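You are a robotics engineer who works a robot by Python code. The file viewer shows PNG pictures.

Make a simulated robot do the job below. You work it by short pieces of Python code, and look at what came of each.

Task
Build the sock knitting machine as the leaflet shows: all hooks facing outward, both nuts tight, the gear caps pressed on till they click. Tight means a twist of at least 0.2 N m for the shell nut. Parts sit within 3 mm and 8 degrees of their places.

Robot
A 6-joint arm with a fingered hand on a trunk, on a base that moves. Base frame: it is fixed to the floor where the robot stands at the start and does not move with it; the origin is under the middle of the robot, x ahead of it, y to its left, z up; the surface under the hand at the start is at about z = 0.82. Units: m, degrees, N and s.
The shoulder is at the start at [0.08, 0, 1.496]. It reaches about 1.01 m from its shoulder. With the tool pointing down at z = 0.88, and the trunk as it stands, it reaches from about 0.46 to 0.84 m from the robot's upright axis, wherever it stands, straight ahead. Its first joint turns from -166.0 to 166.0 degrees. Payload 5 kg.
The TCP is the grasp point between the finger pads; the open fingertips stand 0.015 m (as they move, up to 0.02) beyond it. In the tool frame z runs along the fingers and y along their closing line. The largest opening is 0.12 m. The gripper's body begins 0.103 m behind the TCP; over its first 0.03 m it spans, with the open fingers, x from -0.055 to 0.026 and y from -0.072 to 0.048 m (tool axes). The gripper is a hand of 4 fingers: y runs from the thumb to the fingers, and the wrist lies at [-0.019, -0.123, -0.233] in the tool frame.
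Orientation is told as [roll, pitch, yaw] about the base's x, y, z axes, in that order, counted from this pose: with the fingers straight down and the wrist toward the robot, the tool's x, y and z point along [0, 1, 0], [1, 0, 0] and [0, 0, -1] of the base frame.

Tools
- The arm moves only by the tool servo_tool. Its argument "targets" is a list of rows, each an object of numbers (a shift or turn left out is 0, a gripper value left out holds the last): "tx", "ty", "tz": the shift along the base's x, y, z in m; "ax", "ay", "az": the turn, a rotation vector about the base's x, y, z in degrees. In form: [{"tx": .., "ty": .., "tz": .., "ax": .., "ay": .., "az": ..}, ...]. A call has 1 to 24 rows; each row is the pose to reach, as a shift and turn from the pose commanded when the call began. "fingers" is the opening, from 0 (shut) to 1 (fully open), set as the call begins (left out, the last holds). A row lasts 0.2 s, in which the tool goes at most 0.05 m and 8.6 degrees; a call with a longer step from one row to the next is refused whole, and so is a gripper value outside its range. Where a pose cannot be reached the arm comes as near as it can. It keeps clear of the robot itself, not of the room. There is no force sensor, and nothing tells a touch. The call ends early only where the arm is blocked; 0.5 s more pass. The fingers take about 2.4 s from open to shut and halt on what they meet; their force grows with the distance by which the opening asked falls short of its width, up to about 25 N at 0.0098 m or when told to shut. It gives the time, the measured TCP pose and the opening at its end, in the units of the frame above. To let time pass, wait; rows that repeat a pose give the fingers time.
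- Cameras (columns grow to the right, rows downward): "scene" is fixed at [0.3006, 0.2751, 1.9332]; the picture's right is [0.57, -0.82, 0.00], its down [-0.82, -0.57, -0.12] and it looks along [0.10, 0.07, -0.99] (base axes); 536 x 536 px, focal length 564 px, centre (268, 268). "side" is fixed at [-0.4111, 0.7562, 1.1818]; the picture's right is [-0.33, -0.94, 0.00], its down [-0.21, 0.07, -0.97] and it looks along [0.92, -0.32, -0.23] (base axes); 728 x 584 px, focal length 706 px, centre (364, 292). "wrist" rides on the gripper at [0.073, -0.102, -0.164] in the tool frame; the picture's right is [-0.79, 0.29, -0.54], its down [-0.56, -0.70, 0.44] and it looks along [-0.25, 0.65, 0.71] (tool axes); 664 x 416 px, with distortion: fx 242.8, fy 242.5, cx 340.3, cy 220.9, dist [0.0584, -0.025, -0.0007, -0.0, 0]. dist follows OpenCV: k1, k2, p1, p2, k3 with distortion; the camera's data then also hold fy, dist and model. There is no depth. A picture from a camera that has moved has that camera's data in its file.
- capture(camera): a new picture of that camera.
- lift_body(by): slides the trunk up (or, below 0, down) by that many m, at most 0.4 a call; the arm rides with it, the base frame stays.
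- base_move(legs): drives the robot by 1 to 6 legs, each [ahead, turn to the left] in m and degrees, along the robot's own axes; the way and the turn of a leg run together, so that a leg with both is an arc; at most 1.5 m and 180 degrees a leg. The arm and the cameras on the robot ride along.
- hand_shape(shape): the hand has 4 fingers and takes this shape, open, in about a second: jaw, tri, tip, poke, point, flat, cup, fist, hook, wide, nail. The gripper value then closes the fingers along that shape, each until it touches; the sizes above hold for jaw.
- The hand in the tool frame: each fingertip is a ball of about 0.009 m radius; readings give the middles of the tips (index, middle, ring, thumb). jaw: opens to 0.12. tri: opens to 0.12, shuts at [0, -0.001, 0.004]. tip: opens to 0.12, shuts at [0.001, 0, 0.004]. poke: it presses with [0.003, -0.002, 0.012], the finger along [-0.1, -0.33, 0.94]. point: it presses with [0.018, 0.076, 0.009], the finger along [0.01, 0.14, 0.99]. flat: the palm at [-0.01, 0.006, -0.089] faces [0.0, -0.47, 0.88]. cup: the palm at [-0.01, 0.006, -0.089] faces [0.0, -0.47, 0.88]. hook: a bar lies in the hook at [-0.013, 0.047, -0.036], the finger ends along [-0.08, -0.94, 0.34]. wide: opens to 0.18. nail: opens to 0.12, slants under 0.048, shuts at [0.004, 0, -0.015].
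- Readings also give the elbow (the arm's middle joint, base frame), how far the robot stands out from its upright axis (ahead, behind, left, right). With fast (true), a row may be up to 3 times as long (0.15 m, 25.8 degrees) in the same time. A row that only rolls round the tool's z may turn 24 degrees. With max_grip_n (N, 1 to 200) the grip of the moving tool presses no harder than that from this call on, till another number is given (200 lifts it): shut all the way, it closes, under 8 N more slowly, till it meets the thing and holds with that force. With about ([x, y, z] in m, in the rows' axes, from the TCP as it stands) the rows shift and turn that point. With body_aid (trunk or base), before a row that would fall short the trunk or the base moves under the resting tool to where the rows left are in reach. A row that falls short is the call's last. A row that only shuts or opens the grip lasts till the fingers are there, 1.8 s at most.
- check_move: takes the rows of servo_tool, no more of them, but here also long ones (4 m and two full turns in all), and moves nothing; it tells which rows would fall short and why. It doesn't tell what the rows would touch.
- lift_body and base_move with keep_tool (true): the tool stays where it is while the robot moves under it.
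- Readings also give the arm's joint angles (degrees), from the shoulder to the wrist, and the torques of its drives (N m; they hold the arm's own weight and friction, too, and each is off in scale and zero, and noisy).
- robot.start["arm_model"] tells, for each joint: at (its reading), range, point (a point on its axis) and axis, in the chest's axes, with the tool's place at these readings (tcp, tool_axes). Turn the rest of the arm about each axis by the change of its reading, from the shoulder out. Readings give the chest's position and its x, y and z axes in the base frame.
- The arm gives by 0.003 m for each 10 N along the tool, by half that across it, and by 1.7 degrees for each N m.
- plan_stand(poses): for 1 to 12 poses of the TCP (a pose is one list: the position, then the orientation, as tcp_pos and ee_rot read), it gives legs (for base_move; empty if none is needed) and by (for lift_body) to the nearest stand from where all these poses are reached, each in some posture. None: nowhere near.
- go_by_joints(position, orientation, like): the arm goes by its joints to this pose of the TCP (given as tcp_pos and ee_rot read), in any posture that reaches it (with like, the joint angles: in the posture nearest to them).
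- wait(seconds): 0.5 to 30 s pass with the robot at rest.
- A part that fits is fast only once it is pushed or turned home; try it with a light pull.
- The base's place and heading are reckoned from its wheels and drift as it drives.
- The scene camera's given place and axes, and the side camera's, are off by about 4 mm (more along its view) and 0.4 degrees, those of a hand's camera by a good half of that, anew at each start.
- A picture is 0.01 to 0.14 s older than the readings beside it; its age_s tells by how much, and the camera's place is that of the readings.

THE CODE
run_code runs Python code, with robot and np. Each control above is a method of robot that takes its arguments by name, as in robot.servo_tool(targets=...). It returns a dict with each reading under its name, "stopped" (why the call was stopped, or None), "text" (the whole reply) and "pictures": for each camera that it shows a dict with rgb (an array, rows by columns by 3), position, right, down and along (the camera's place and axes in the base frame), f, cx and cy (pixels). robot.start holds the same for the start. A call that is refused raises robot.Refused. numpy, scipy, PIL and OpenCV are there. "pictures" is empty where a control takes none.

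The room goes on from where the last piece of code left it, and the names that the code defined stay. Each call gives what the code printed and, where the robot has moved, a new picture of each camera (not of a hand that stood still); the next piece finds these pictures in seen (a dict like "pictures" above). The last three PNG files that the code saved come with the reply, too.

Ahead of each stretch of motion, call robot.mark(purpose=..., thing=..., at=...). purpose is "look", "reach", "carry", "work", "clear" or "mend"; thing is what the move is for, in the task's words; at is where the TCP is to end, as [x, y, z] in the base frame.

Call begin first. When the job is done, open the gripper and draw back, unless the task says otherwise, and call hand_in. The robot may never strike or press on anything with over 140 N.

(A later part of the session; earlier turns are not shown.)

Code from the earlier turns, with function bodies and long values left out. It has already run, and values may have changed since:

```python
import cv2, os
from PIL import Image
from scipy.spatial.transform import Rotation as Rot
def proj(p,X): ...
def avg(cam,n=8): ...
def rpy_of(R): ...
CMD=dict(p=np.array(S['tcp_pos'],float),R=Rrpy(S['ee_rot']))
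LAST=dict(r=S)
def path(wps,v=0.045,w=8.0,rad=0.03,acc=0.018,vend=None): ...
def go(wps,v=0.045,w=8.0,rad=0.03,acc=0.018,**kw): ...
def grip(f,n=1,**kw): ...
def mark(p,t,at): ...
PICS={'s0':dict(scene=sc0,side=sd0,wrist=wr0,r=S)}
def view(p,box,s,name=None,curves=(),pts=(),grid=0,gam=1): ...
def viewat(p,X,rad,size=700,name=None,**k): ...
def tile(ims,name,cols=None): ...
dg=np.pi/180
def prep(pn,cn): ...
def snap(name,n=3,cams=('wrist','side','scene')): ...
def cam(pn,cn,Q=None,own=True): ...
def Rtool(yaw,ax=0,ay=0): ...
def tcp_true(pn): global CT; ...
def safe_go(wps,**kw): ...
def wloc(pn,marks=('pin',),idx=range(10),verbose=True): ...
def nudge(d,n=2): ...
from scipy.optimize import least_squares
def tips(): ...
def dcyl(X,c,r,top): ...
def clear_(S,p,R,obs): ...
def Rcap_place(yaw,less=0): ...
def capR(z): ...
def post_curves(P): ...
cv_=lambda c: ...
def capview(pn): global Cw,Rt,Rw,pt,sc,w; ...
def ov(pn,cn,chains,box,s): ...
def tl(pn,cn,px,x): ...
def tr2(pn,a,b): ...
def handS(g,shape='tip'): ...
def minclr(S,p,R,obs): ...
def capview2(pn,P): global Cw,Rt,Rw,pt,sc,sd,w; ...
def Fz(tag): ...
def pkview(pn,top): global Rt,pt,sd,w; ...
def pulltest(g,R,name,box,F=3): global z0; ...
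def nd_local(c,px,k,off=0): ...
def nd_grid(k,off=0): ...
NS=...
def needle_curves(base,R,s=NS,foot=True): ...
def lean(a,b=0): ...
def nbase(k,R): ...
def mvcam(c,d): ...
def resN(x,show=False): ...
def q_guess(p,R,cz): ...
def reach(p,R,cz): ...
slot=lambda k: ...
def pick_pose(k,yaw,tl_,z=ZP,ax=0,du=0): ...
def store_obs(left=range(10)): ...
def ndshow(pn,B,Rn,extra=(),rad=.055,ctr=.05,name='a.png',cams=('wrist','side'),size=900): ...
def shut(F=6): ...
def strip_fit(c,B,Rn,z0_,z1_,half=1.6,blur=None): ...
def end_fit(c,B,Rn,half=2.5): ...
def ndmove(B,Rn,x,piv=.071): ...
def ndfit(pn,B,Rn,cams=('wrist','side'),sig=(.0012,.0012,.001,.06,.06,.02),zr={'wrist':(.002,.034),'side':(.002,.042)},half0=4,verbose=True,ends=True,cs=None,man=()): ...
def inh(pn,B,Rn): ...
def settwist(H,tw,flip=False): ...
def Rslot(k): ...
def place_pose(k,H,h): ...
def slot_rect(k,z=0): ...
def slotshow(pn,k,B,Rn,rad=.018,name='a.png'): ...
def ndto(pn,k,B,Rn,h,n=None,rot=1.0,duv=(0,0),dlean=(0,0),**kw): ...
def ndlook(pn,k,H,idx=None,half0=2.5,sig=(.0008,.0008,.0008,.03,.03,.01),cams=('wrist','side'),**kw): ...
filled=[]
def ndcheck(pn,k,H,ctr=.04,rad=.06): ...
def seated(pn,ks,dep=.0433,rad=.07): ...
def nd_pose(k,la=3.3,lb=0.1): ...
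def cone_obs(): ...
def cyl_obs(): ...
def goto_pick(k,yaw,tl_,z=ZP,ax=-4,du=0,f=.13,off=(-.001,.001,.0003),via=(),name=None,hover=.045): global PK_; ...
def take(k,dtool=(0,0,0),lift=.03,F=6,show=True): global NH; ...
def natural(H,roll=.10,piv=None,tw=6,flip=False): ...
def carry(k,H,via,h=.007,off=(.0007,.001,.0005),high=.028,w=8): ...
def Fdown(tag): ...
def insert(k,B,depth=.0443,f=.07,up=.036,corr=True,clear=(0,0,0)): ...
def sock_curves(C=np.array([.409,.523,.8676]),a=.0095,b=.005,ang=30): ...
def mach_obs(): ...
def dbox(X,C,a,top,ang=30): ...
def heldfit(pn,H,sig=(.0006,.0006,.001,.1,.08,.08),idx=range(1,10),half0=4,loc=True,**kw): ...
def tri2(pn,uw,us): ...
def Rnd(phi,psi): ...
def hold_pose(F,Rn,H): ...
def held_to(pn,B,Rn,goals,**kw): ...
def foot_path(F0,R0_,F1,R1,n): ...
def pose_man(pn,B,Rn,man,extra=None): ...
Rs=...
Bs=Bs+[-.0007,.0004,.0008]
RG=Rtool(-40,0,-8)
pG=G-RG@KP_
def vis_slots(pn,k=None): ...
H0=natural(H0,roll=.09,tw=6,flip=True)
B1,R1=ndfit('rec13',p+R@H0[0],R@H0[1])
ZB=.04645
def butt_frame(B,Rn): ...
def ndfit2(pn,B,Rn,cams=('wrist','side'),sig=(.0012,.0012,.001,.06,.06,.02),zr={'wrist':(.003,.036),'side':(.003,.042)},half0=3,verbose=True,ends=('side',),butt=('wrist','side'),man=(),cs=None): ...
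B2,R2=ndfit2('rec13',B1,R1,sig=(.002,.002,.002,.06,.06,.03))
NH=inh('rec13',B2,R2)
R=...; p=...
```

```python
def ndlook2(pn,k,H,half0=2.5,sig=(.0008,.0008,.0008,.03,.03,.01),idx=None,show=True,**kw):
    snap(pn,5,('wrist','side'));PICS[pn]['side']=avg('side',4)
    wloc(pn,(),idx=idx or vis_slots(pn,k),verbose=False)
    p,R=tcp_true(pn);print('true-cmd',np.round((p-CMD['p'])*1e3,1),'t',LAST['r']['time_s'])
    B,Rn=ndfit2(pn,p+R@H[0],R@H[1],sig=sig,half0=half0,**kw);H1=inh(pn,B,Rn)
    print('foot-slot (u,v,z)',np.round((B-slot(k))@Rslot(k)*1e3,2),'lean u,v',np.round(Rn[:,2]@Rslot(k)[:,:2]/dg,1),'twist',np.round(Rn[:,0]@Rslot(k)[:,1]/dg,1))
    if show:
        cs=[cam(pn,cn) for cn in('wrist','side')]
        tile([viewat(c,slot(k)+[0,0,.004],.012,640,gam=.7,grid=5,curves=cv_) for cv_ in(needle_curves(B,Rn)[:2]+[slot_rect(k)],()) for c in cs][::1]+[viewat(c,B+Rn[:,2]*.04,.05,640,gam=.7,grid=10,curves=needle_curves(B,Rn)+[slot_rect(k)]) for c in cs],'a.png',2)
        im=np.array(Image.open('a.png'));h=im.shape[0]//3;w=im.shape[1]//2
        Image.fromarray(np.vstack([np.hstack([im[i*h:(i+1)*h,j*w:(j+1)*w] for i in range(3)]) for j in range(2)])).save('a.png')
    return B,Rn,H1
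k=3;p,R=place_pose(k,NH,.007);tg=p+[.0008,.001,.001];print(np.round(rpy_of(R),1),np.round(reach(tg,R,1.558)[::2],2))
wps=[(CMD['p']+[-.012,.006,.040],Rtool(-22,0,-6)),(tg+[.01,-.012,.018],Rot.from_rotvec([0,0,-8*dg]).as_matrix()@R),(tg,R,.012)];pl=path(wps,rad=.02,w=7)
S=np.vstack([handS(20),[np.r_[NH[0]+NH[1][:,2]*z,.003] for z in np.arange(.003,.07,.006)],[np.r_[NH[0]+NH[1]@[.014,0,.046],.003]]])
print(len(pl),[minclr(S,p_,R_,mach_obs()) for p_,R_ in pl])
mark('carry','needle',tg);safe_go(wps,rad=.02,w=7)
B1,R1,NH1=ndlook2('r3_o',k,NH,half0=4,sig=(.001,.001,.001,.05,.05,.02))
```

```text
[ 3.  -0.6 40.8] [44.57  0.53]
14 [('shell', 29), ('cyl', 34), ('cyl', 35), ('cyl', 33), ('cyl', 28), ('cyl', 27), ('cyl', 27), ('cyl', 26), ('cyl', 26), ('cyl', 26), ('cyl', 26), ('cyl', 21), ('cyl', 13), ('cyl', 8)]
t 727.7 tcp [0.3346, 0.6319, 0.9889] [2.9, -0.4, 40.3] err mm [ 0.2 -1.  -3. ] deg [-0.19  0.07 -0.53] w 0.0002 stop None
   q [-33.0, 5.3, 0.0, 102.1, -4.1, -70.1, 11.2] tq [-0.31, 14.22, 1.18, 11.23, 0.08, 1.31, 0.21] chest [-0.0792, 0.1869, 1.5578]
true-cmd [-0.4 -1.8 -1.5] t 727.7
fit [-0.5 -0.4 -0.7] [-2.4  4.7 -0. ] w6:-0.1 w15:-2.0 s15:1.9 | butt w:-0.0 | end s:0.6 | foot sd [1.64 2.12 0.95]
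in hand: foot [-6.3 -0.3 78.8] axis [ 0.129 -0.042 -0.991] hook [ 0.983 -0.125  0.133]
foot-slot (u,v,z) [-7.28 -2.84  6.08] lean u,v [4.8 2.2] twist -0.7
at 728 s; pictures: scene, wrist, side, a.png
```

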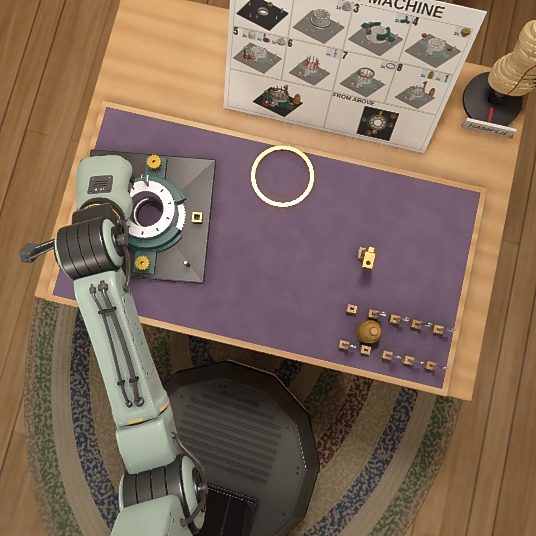

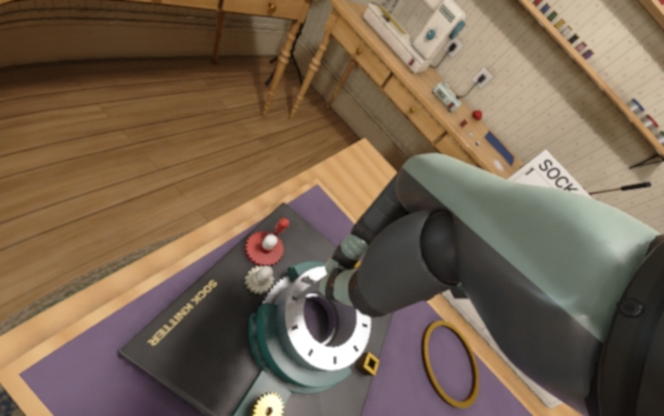

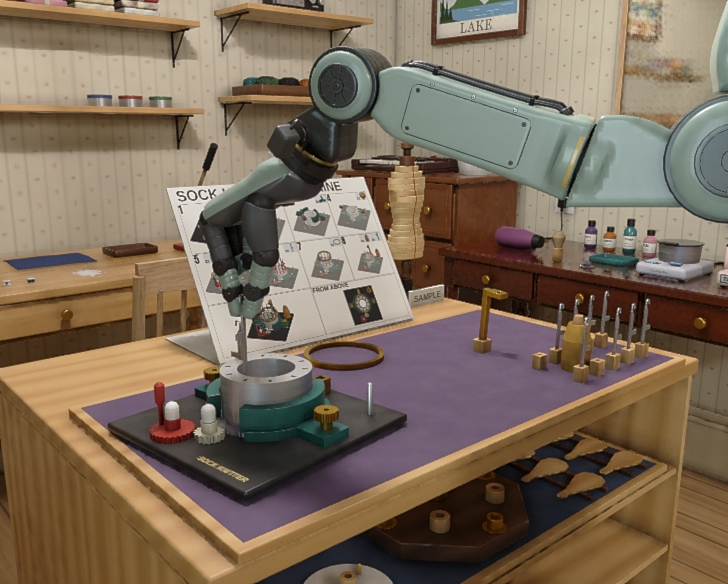

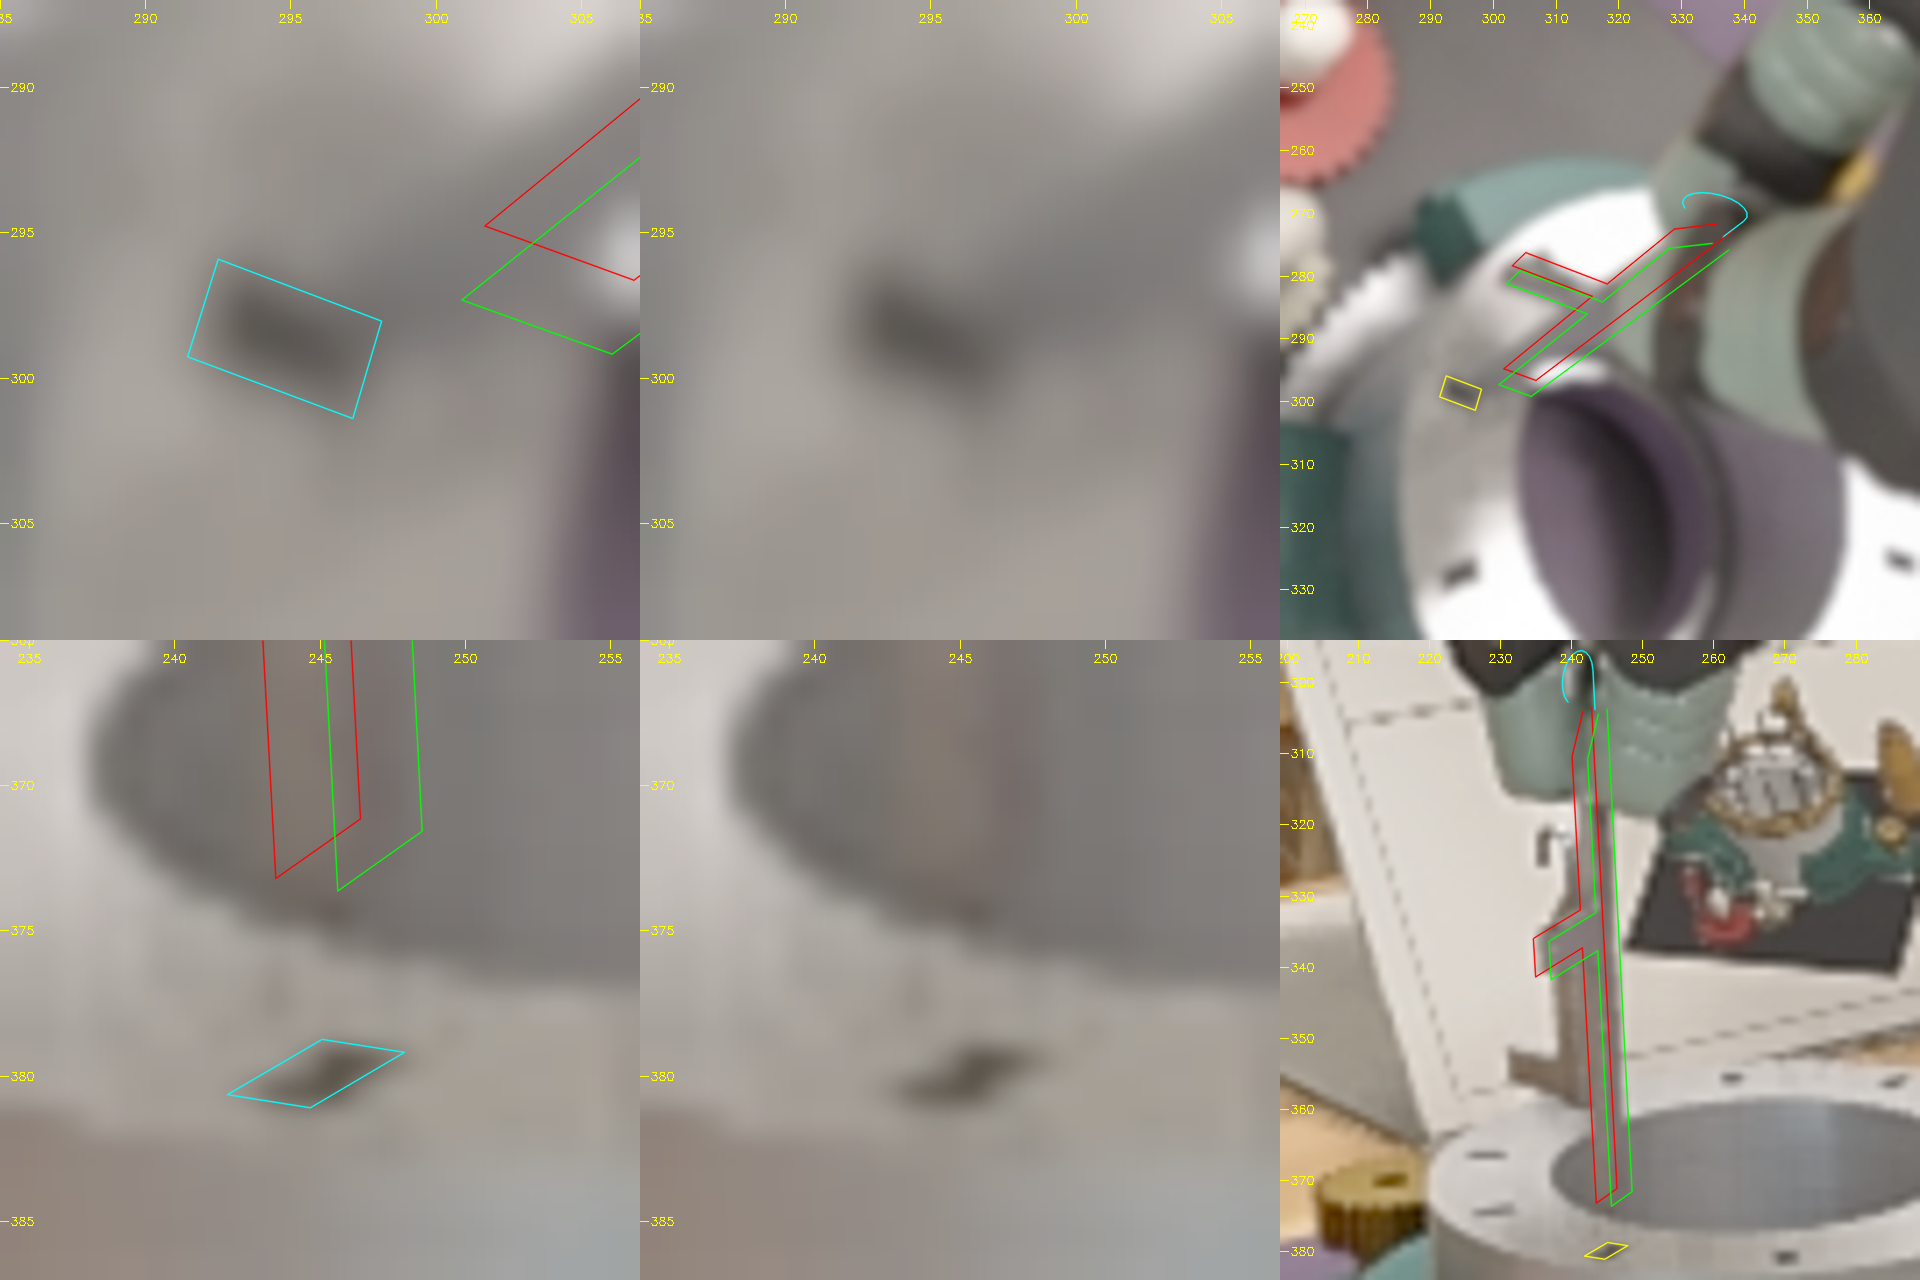

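```python
def stretch(p,box,lo=2,hi=98,sat=2.0,sharp=0):
    f=(p['f32'] if 'f32' in p else p['rgb']).astype(np.float32);x0,y0,x1,y1=[int(round(b)) for b in box]
    if sharp: f=f+sharp*(f-cv2.GaussianBlur(f,(0,0),1.3))
    g=f.mean(2,keepdims=True);f=g+sat*(f-g)
    a,b=np.percentile(g[y0:y1,x0:x1],[lo,hi]);q=dict(p);q['rgb']=np.clip((f-a)/(b-a)*235+10,0,255).astype(np.uint8);return q
def sview(c,box,s,sbox=None,sharp=0,sat=2.,**k): return view(stretch(c,sbox or box,sharp=sharp,sat=sat),box,s,**k)
pn='r3_o';p,R=tcp_true(pn);Bq,Rq=p+R@NH[0],R@NH[1];print(np.round((Bq-slot(3))@Rslot(3)*1e3,1))
cw,cs_=cam(pn,'wrist'),cam(pn,'side');bw=(284,268,324,308);bs=(225,345,265,385)
tile([sview(cam('rec13','wrist'),bw,16,grid=5,sharp=1),sview(cw,bw,16,(288,288,304,305),grid=5,sharp=1),sview(cw,bw,16,(288,288,304,305),grid=5,sharp=1,curves=needle_curves(Bq,Rq)+[slot_rect(3)]),
      sview(cam('rec13','side'),bs,16,(236,362,256,384),grid=5),sview(cs_,bs,16,(236,362,256,384),grid=5),sview(cs_,bs,16,(236,362,256,384),grid=5,curves=needle_curves(Bq,Rq)+[slot_rect(3)])],'a.png',3)
```

```text
[-0.9  0.4  6.5]
at 728 s; pictures: a.png
```

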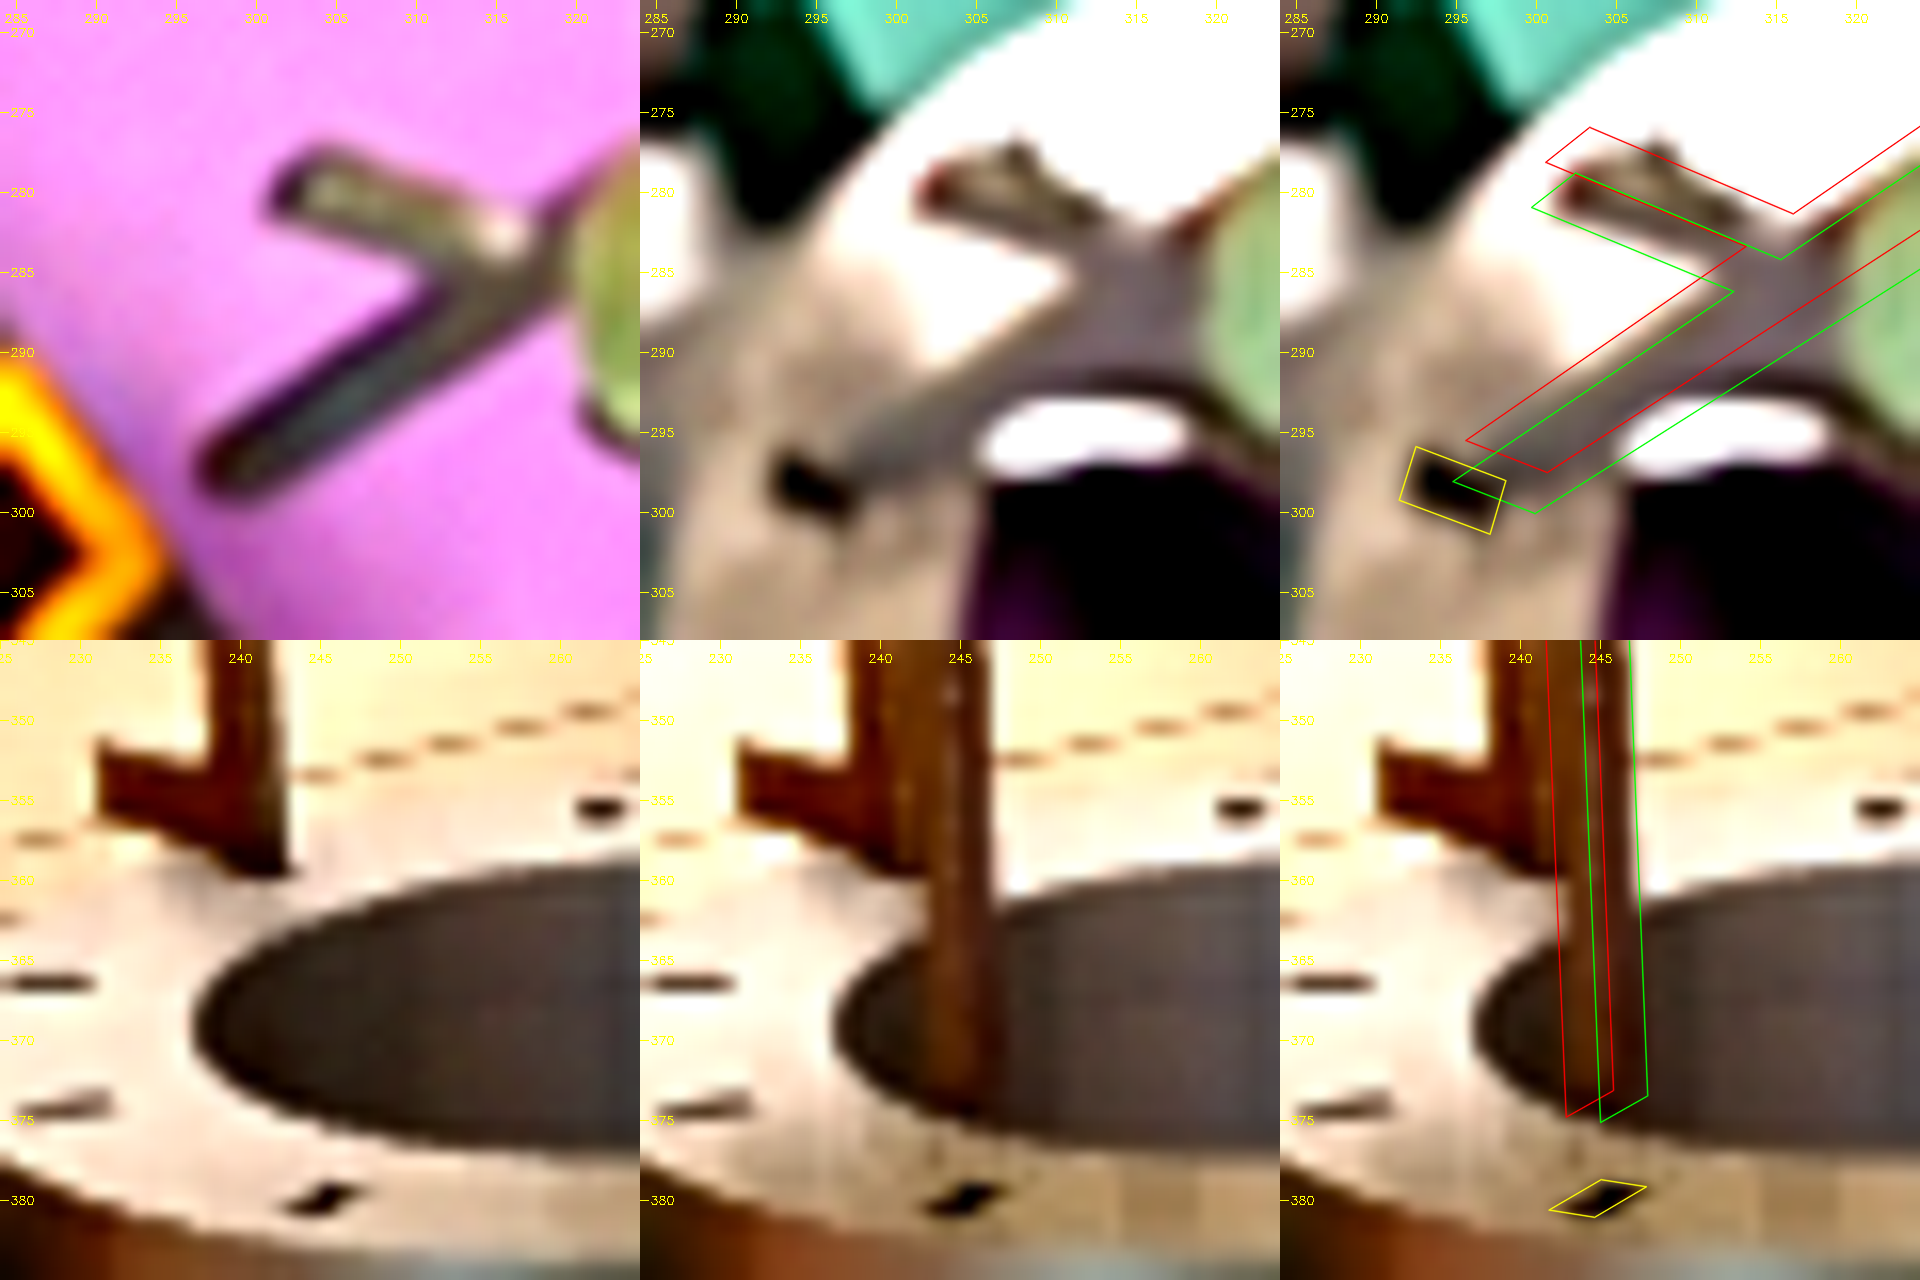

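```python
def closeup(pn,k,B,Rn,name='a.png',sharp=.8):
    print('foot-slot (u,v,z)',np.round((B-slot(k))@Rslot(k)*1e3,2),'lean u,v',np.round(Rn[:,2]@Rslot(k)[:,:2]/dg,1),'twist',np.round(Rn[:,0]@Rslot(k)[:,1]/dg,1))
    ims=[]
    for cn in('wrist','side'):
        c=cam(pn,cn);m=np.round(proj(c,slot(k)+[0,0,.004]));b=(m[0]-12,m[1]-12,m[0]+12,m[1]+12);sb=(m[0]-7,m[1]-7,m[0]+7,m[1]+7);cv_=needle_curves(B,Rn)
        m=np.round(proj(c,B+Rn[:,2]*.04));b2=(m[0]-40,m[1]-40,m[0]+40,m[1]+40)
        ims+=[sview(c,b,26,sb,grid=5,sharp=sharp if cn=='wrist' else 0,sat=1.5),sview(c,b,26,sb,grid=5,sharp=sharp if cn=='wrist' else 0,sat=1.5,curves=cv_[:2]+[slot_rect(k)]),view(c,b2,7.8,gam=.75,grid=10,curves=cv_+[slot_rect(k)])]
    tile(ims,name,3)
def look(pn,k,H,n=4):
    snap(pn,n,('wrist','side'));PICS[pn]['side']=avg('side',n);wloc(pn,(),idx=vis_slots(pn,k),verbose=False)
    p,R=tcp_true(pn);print('true-cmd',np.round((p-CMD['p'])*1e3,1),'t',LAST['r']['time_s']);return p+R@H[0],R@H[1]
ndto('r3_o',3,Bq,Rq,.002,duv=(0,.1))
B2,R2=look('r3_o2',3,NH);closeup('r3_o2',3,B2,R2)
```

```text
true-cmd [-0.3 -1.4 -0.7] t 728.4
foot-slot (u,v,z) [0.27 0.08 2.82] lean u,v [-0.  -0.2] twist -0.1
at 728 s; pictures: scene, wrist, side, a.png
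```

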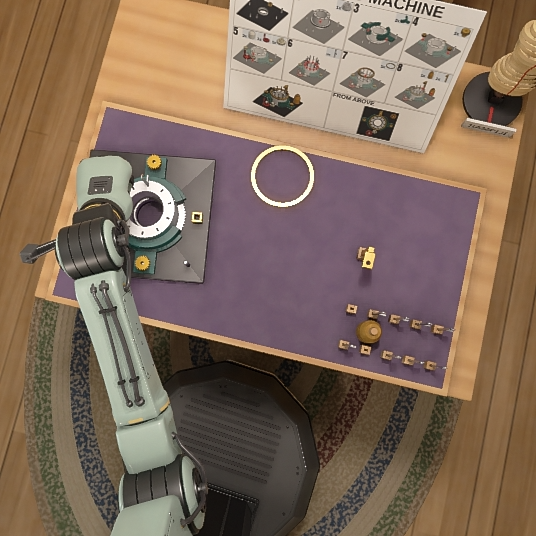

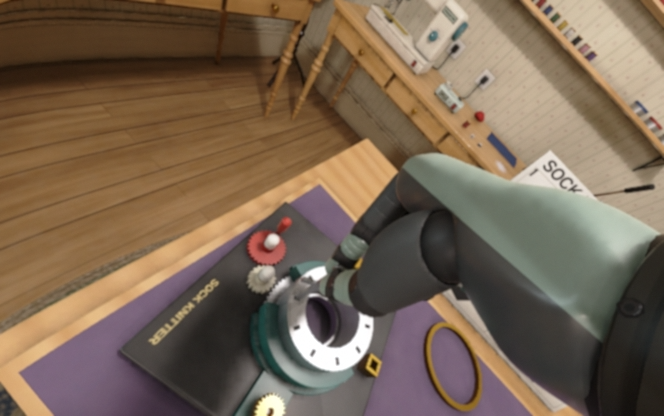

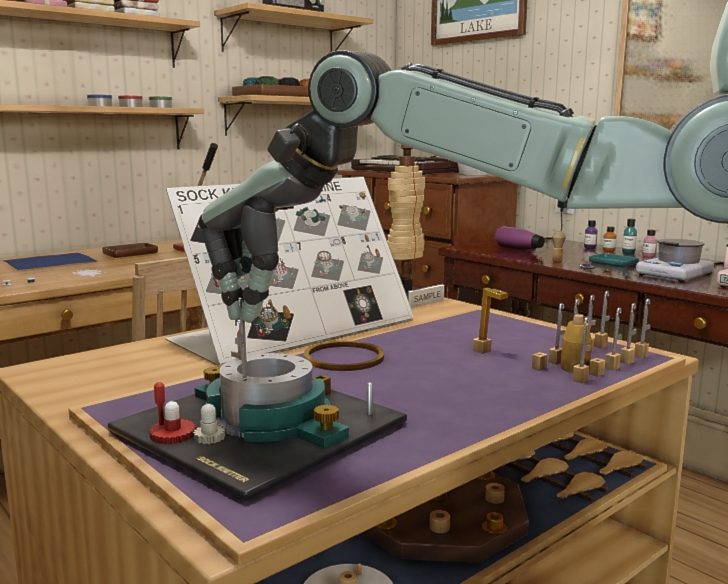

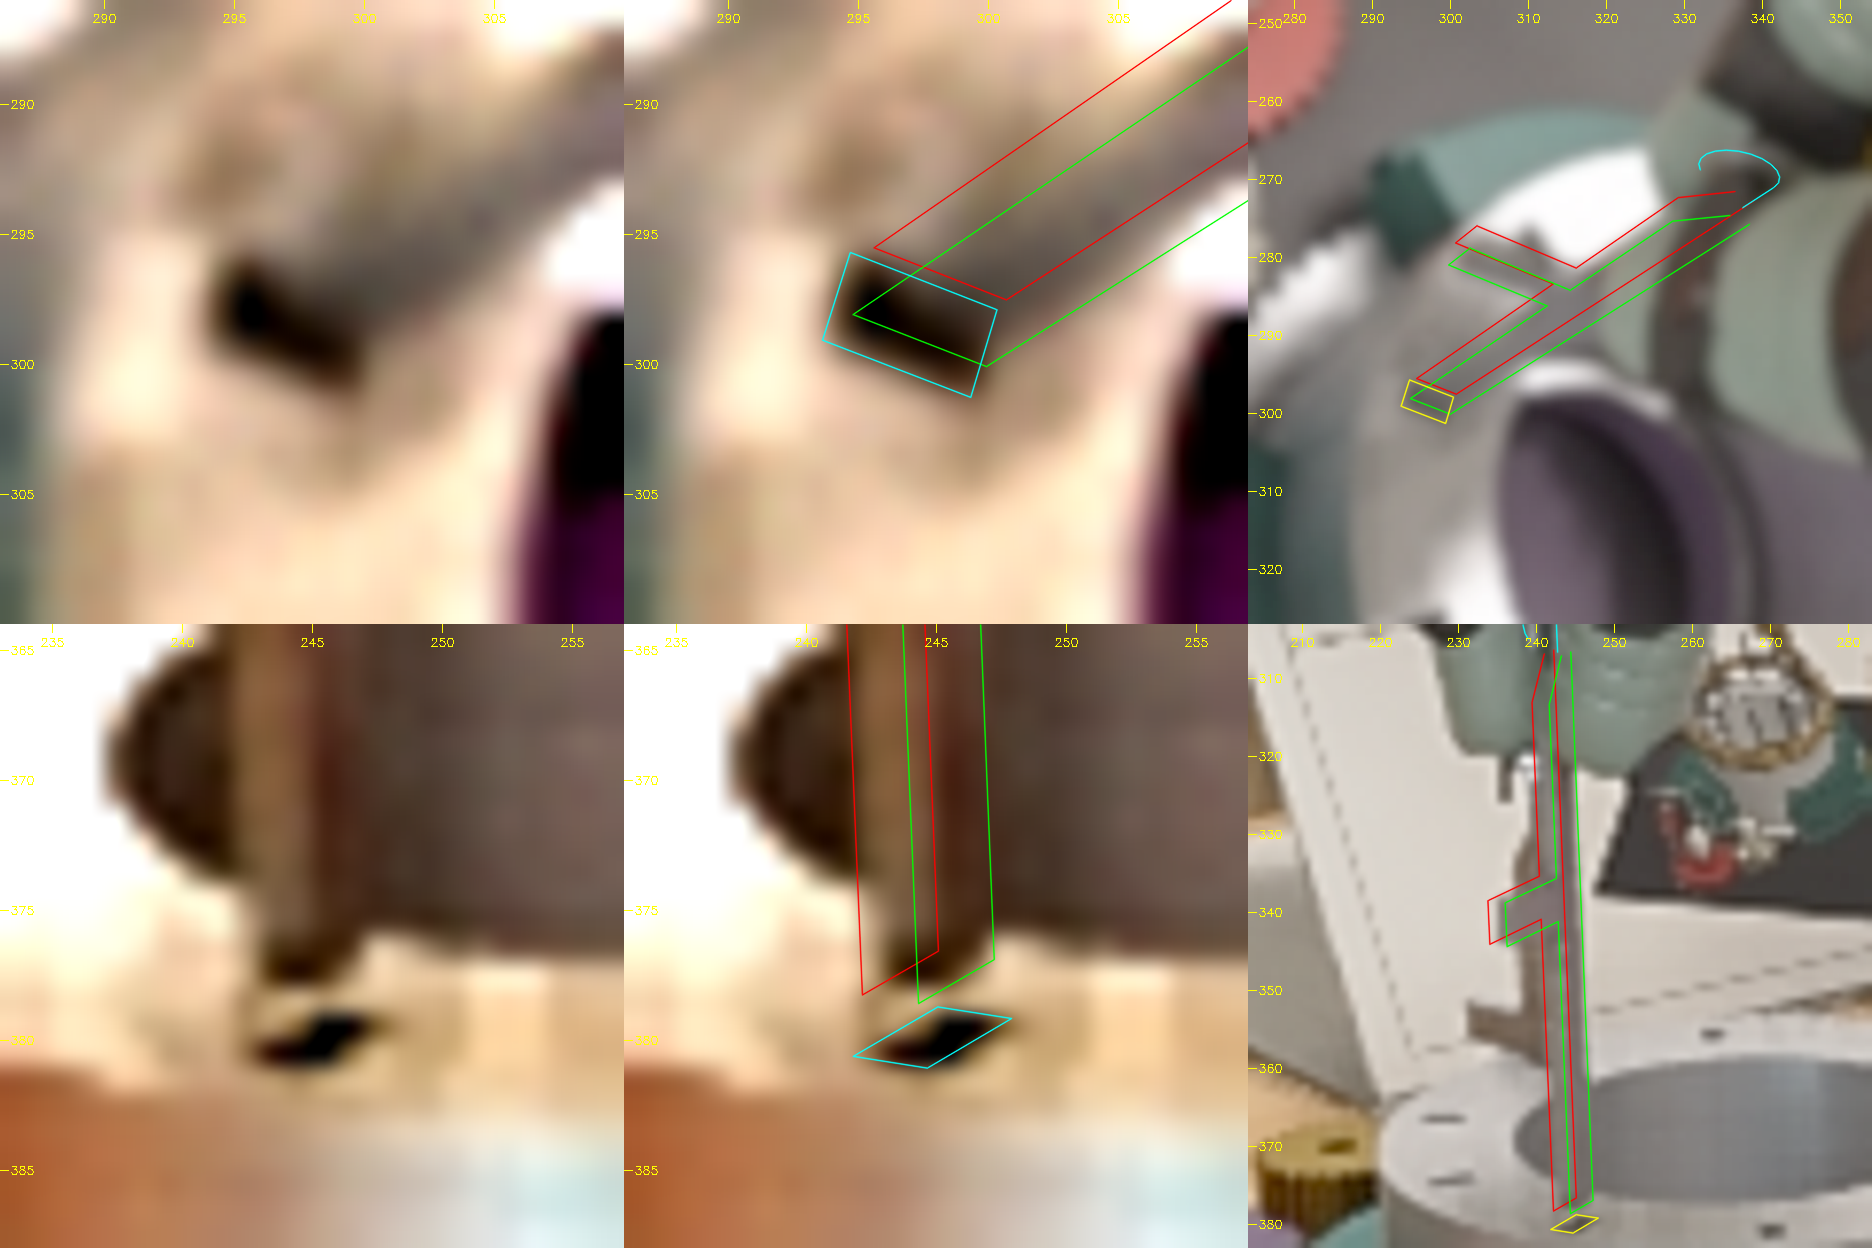

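```python
def down(k,du,dv,dz,n=3): nudge(Rslot(k)@[du,dv,-dz],n)
mark('carry','needle',CMD['p']+[0,0,-.028]);down(3,-.1,.15,7)
B3,R3=look('r3_i',3,NH,3);closeup('r3_i',3,B3,R3)
```

```text
true-cmd [-1.2 -1.6 -1. ] t 729.3
foot-slot (u,v,z) [ 0.5   0.87 -4.49] lean u,v [ 0.1 -0.1] twist -0.1
at 729 s; pictures: scene, wrist, side, a.png
```

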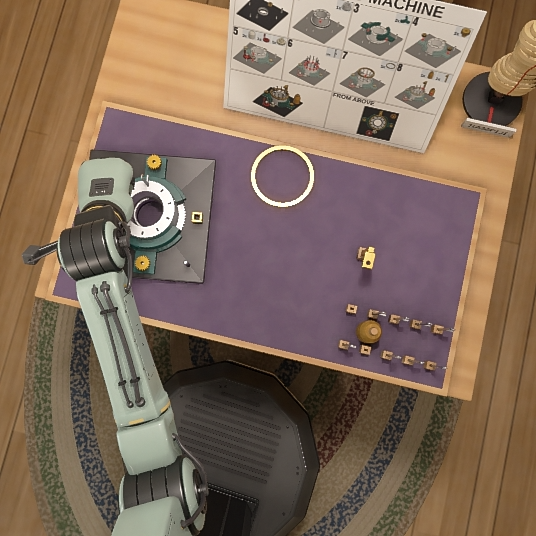

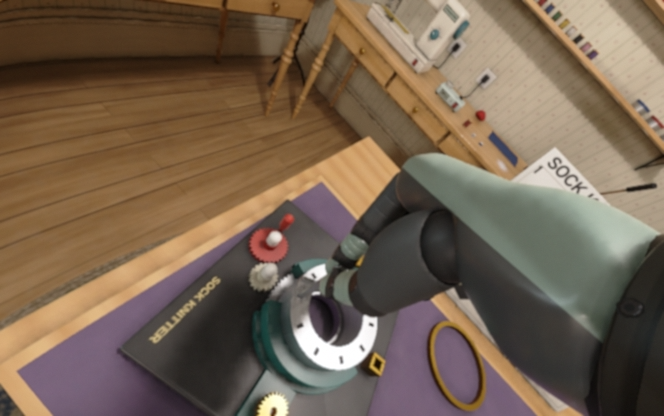

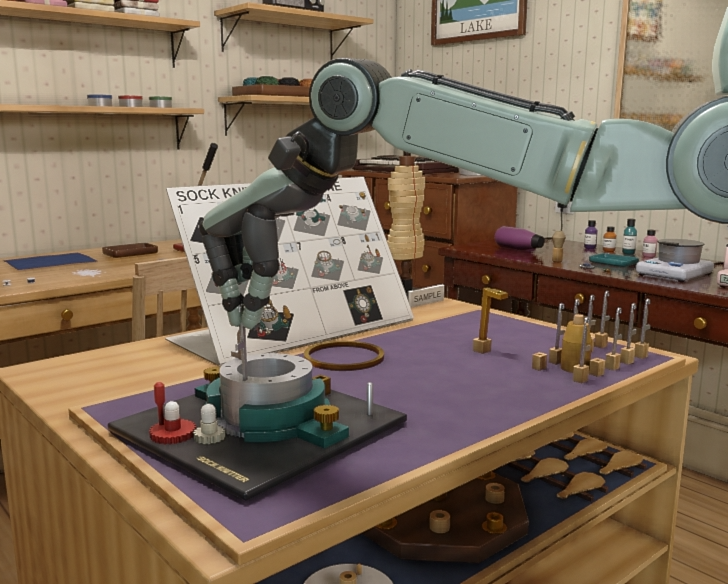

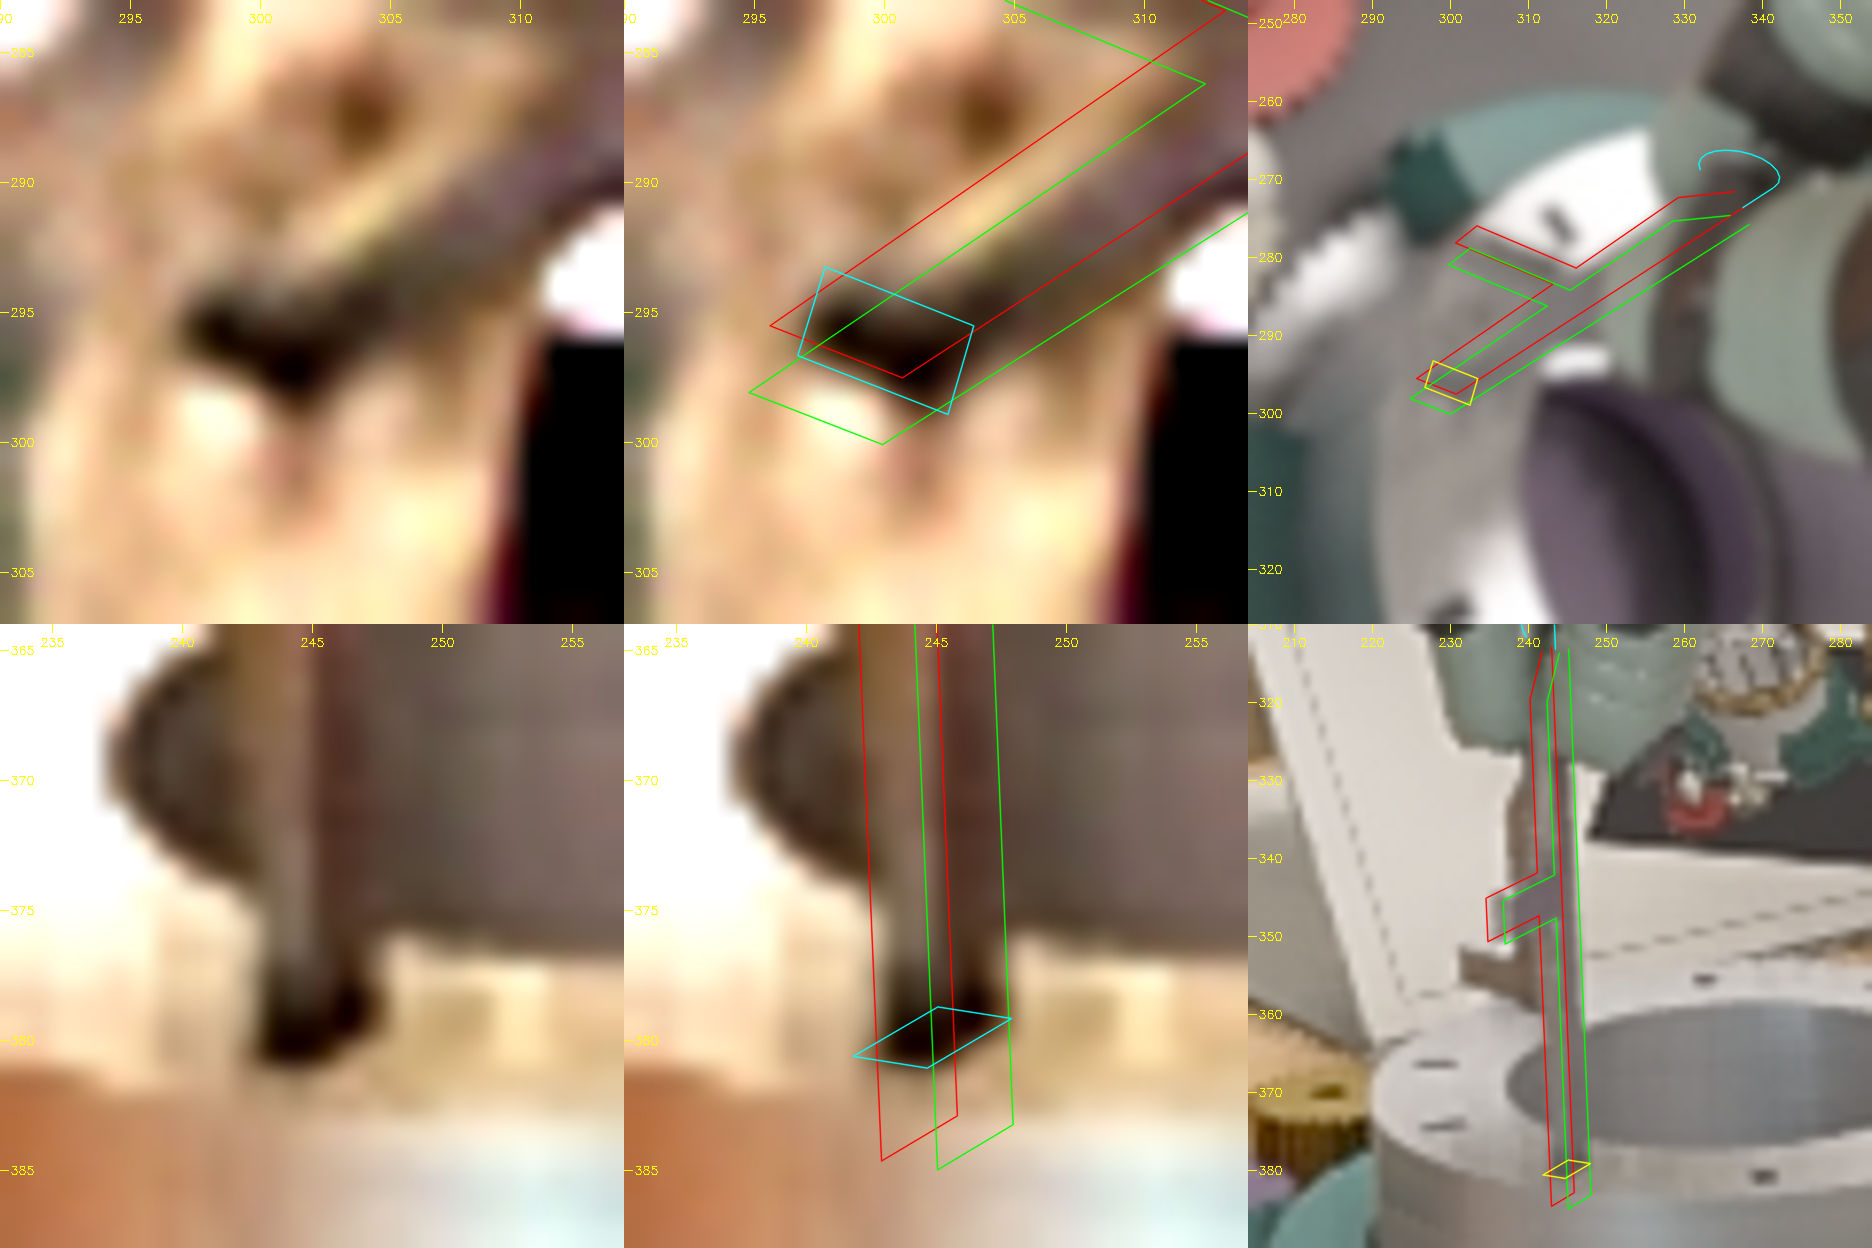

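```python
def butt_dz(pn,B,Rn,half=4):
    """how far (mm) the butt stands above the given pose, by camera"""
    o={}
    for cn in('wrist','side'):
        c=cam(pn,cn);f=strip_fit(c,*butt_frame(B,Rn),.0075,.014,half);g=(proj(c,B+Rn@[f['z'],0,ZB+.001])-proj(c,B+Rn@[f['z'],0,ZB]))@f['n'];o[cn]=(round(f['d']/g,1),round(f['q'],2),int(f['con']))
    return o
print(butt_dz('r3_o2',B2,R2),butt_dz('r3_i',B3,R3))
go([(CMD['p']+Rslot(3)@[-.0003,-.0005,-.0205],None,.011)],quiet=True)
B4,R4=look('r3_d',3,NH,2);print(np.round((B4-slot(3))@Rslot(3)*1e3,1),butt_dz('r3_d',B4,R4));ndshow('r3_d',B4,R4)
```

```text
{'wrist': (np.float64(2.5), np.float64(0.23), 41), 'side': (np.float64(0.1), np.float64(0.13), 27)} {'wrist': (np.float64(-0.4), np.float64(0.22), 28), 'side': (np.float64(0.7), np.float64(0.14), 55)}
true-cmd [-1.5 -1.6 -1.9] t 730.3
[  0.7   0.7 -25.9] {'wrist': (np.float64(-7.0), np.float64(0.28), 11), 'side': (np.float64(-0.1), np.float64(0.28), 15)}
at 730 s; pictures: scene, wrist, side, a.png
```

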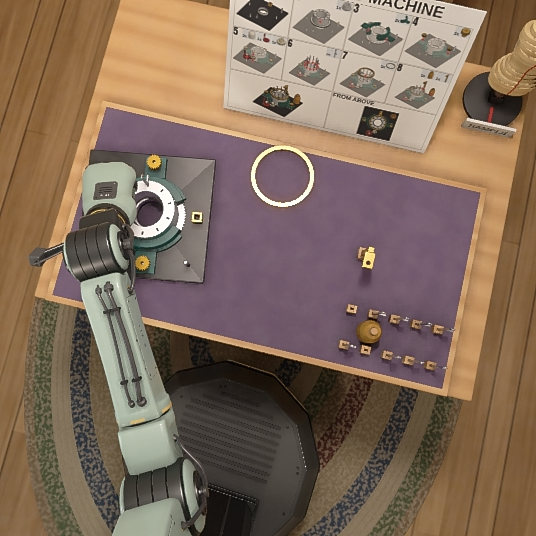

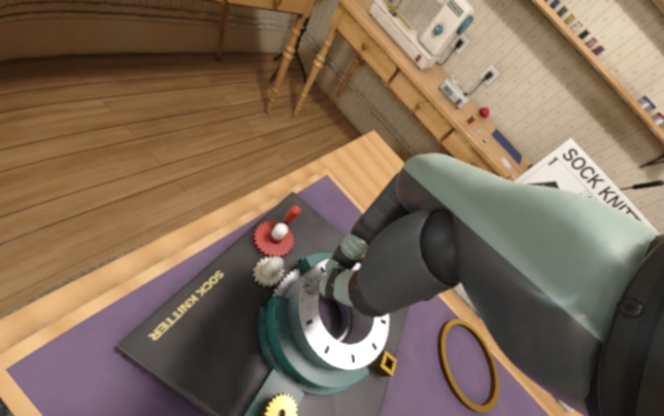

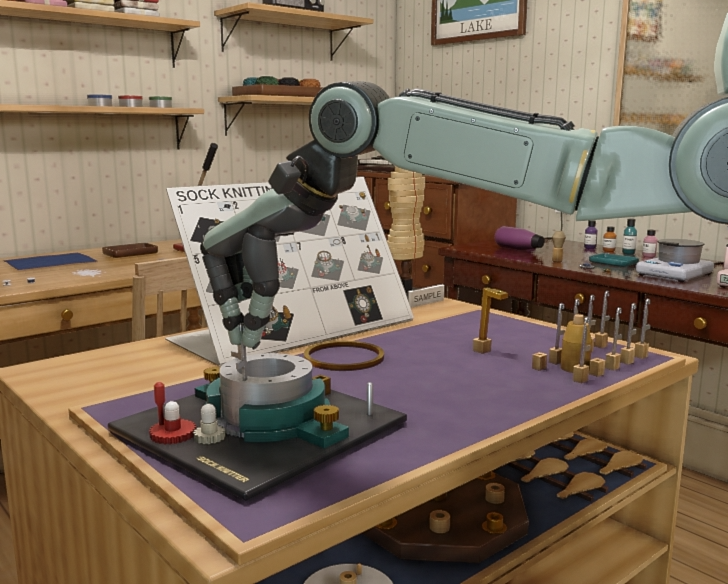

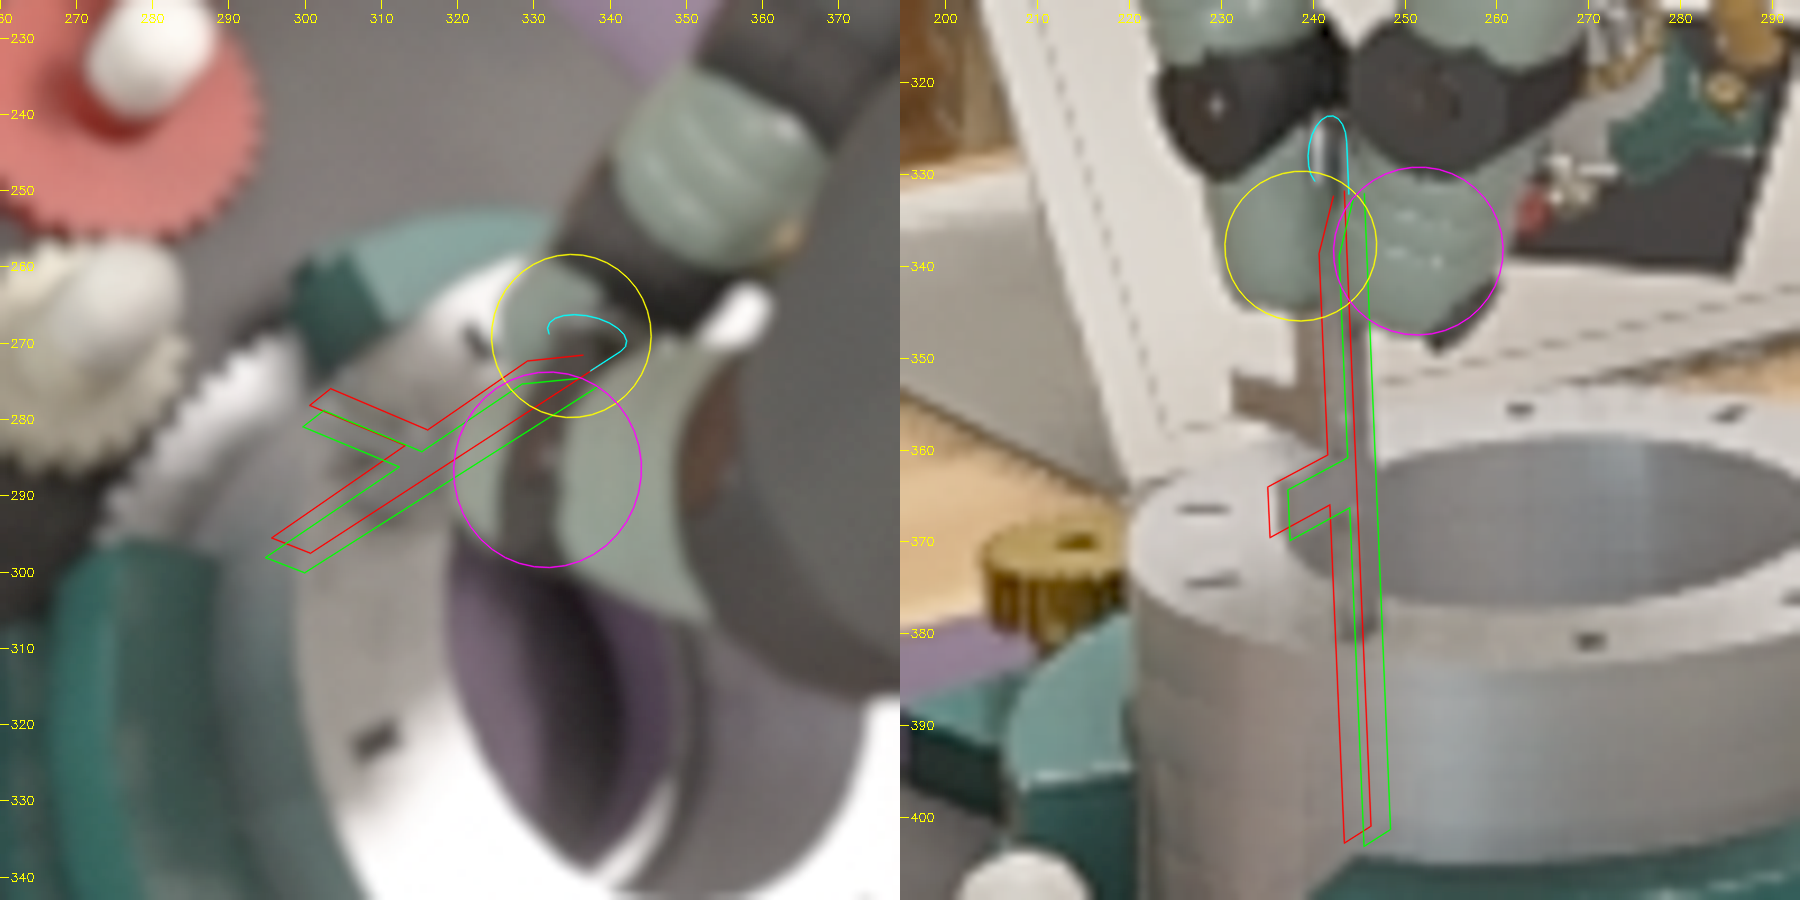

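```python
mark('clear','needle',CMD['p']+[0,0,.03]);grip(.08,1,quiet=True);tips()
seated('s3_done',[0,3])
```

```text
t 732.0 gap 29.4 w 0.0111 [[1.4, 13.5, 4.7], [-0.4, -15.8, 4.2]]
at 732 s; pictures: scene, wrist, side, a.png
```

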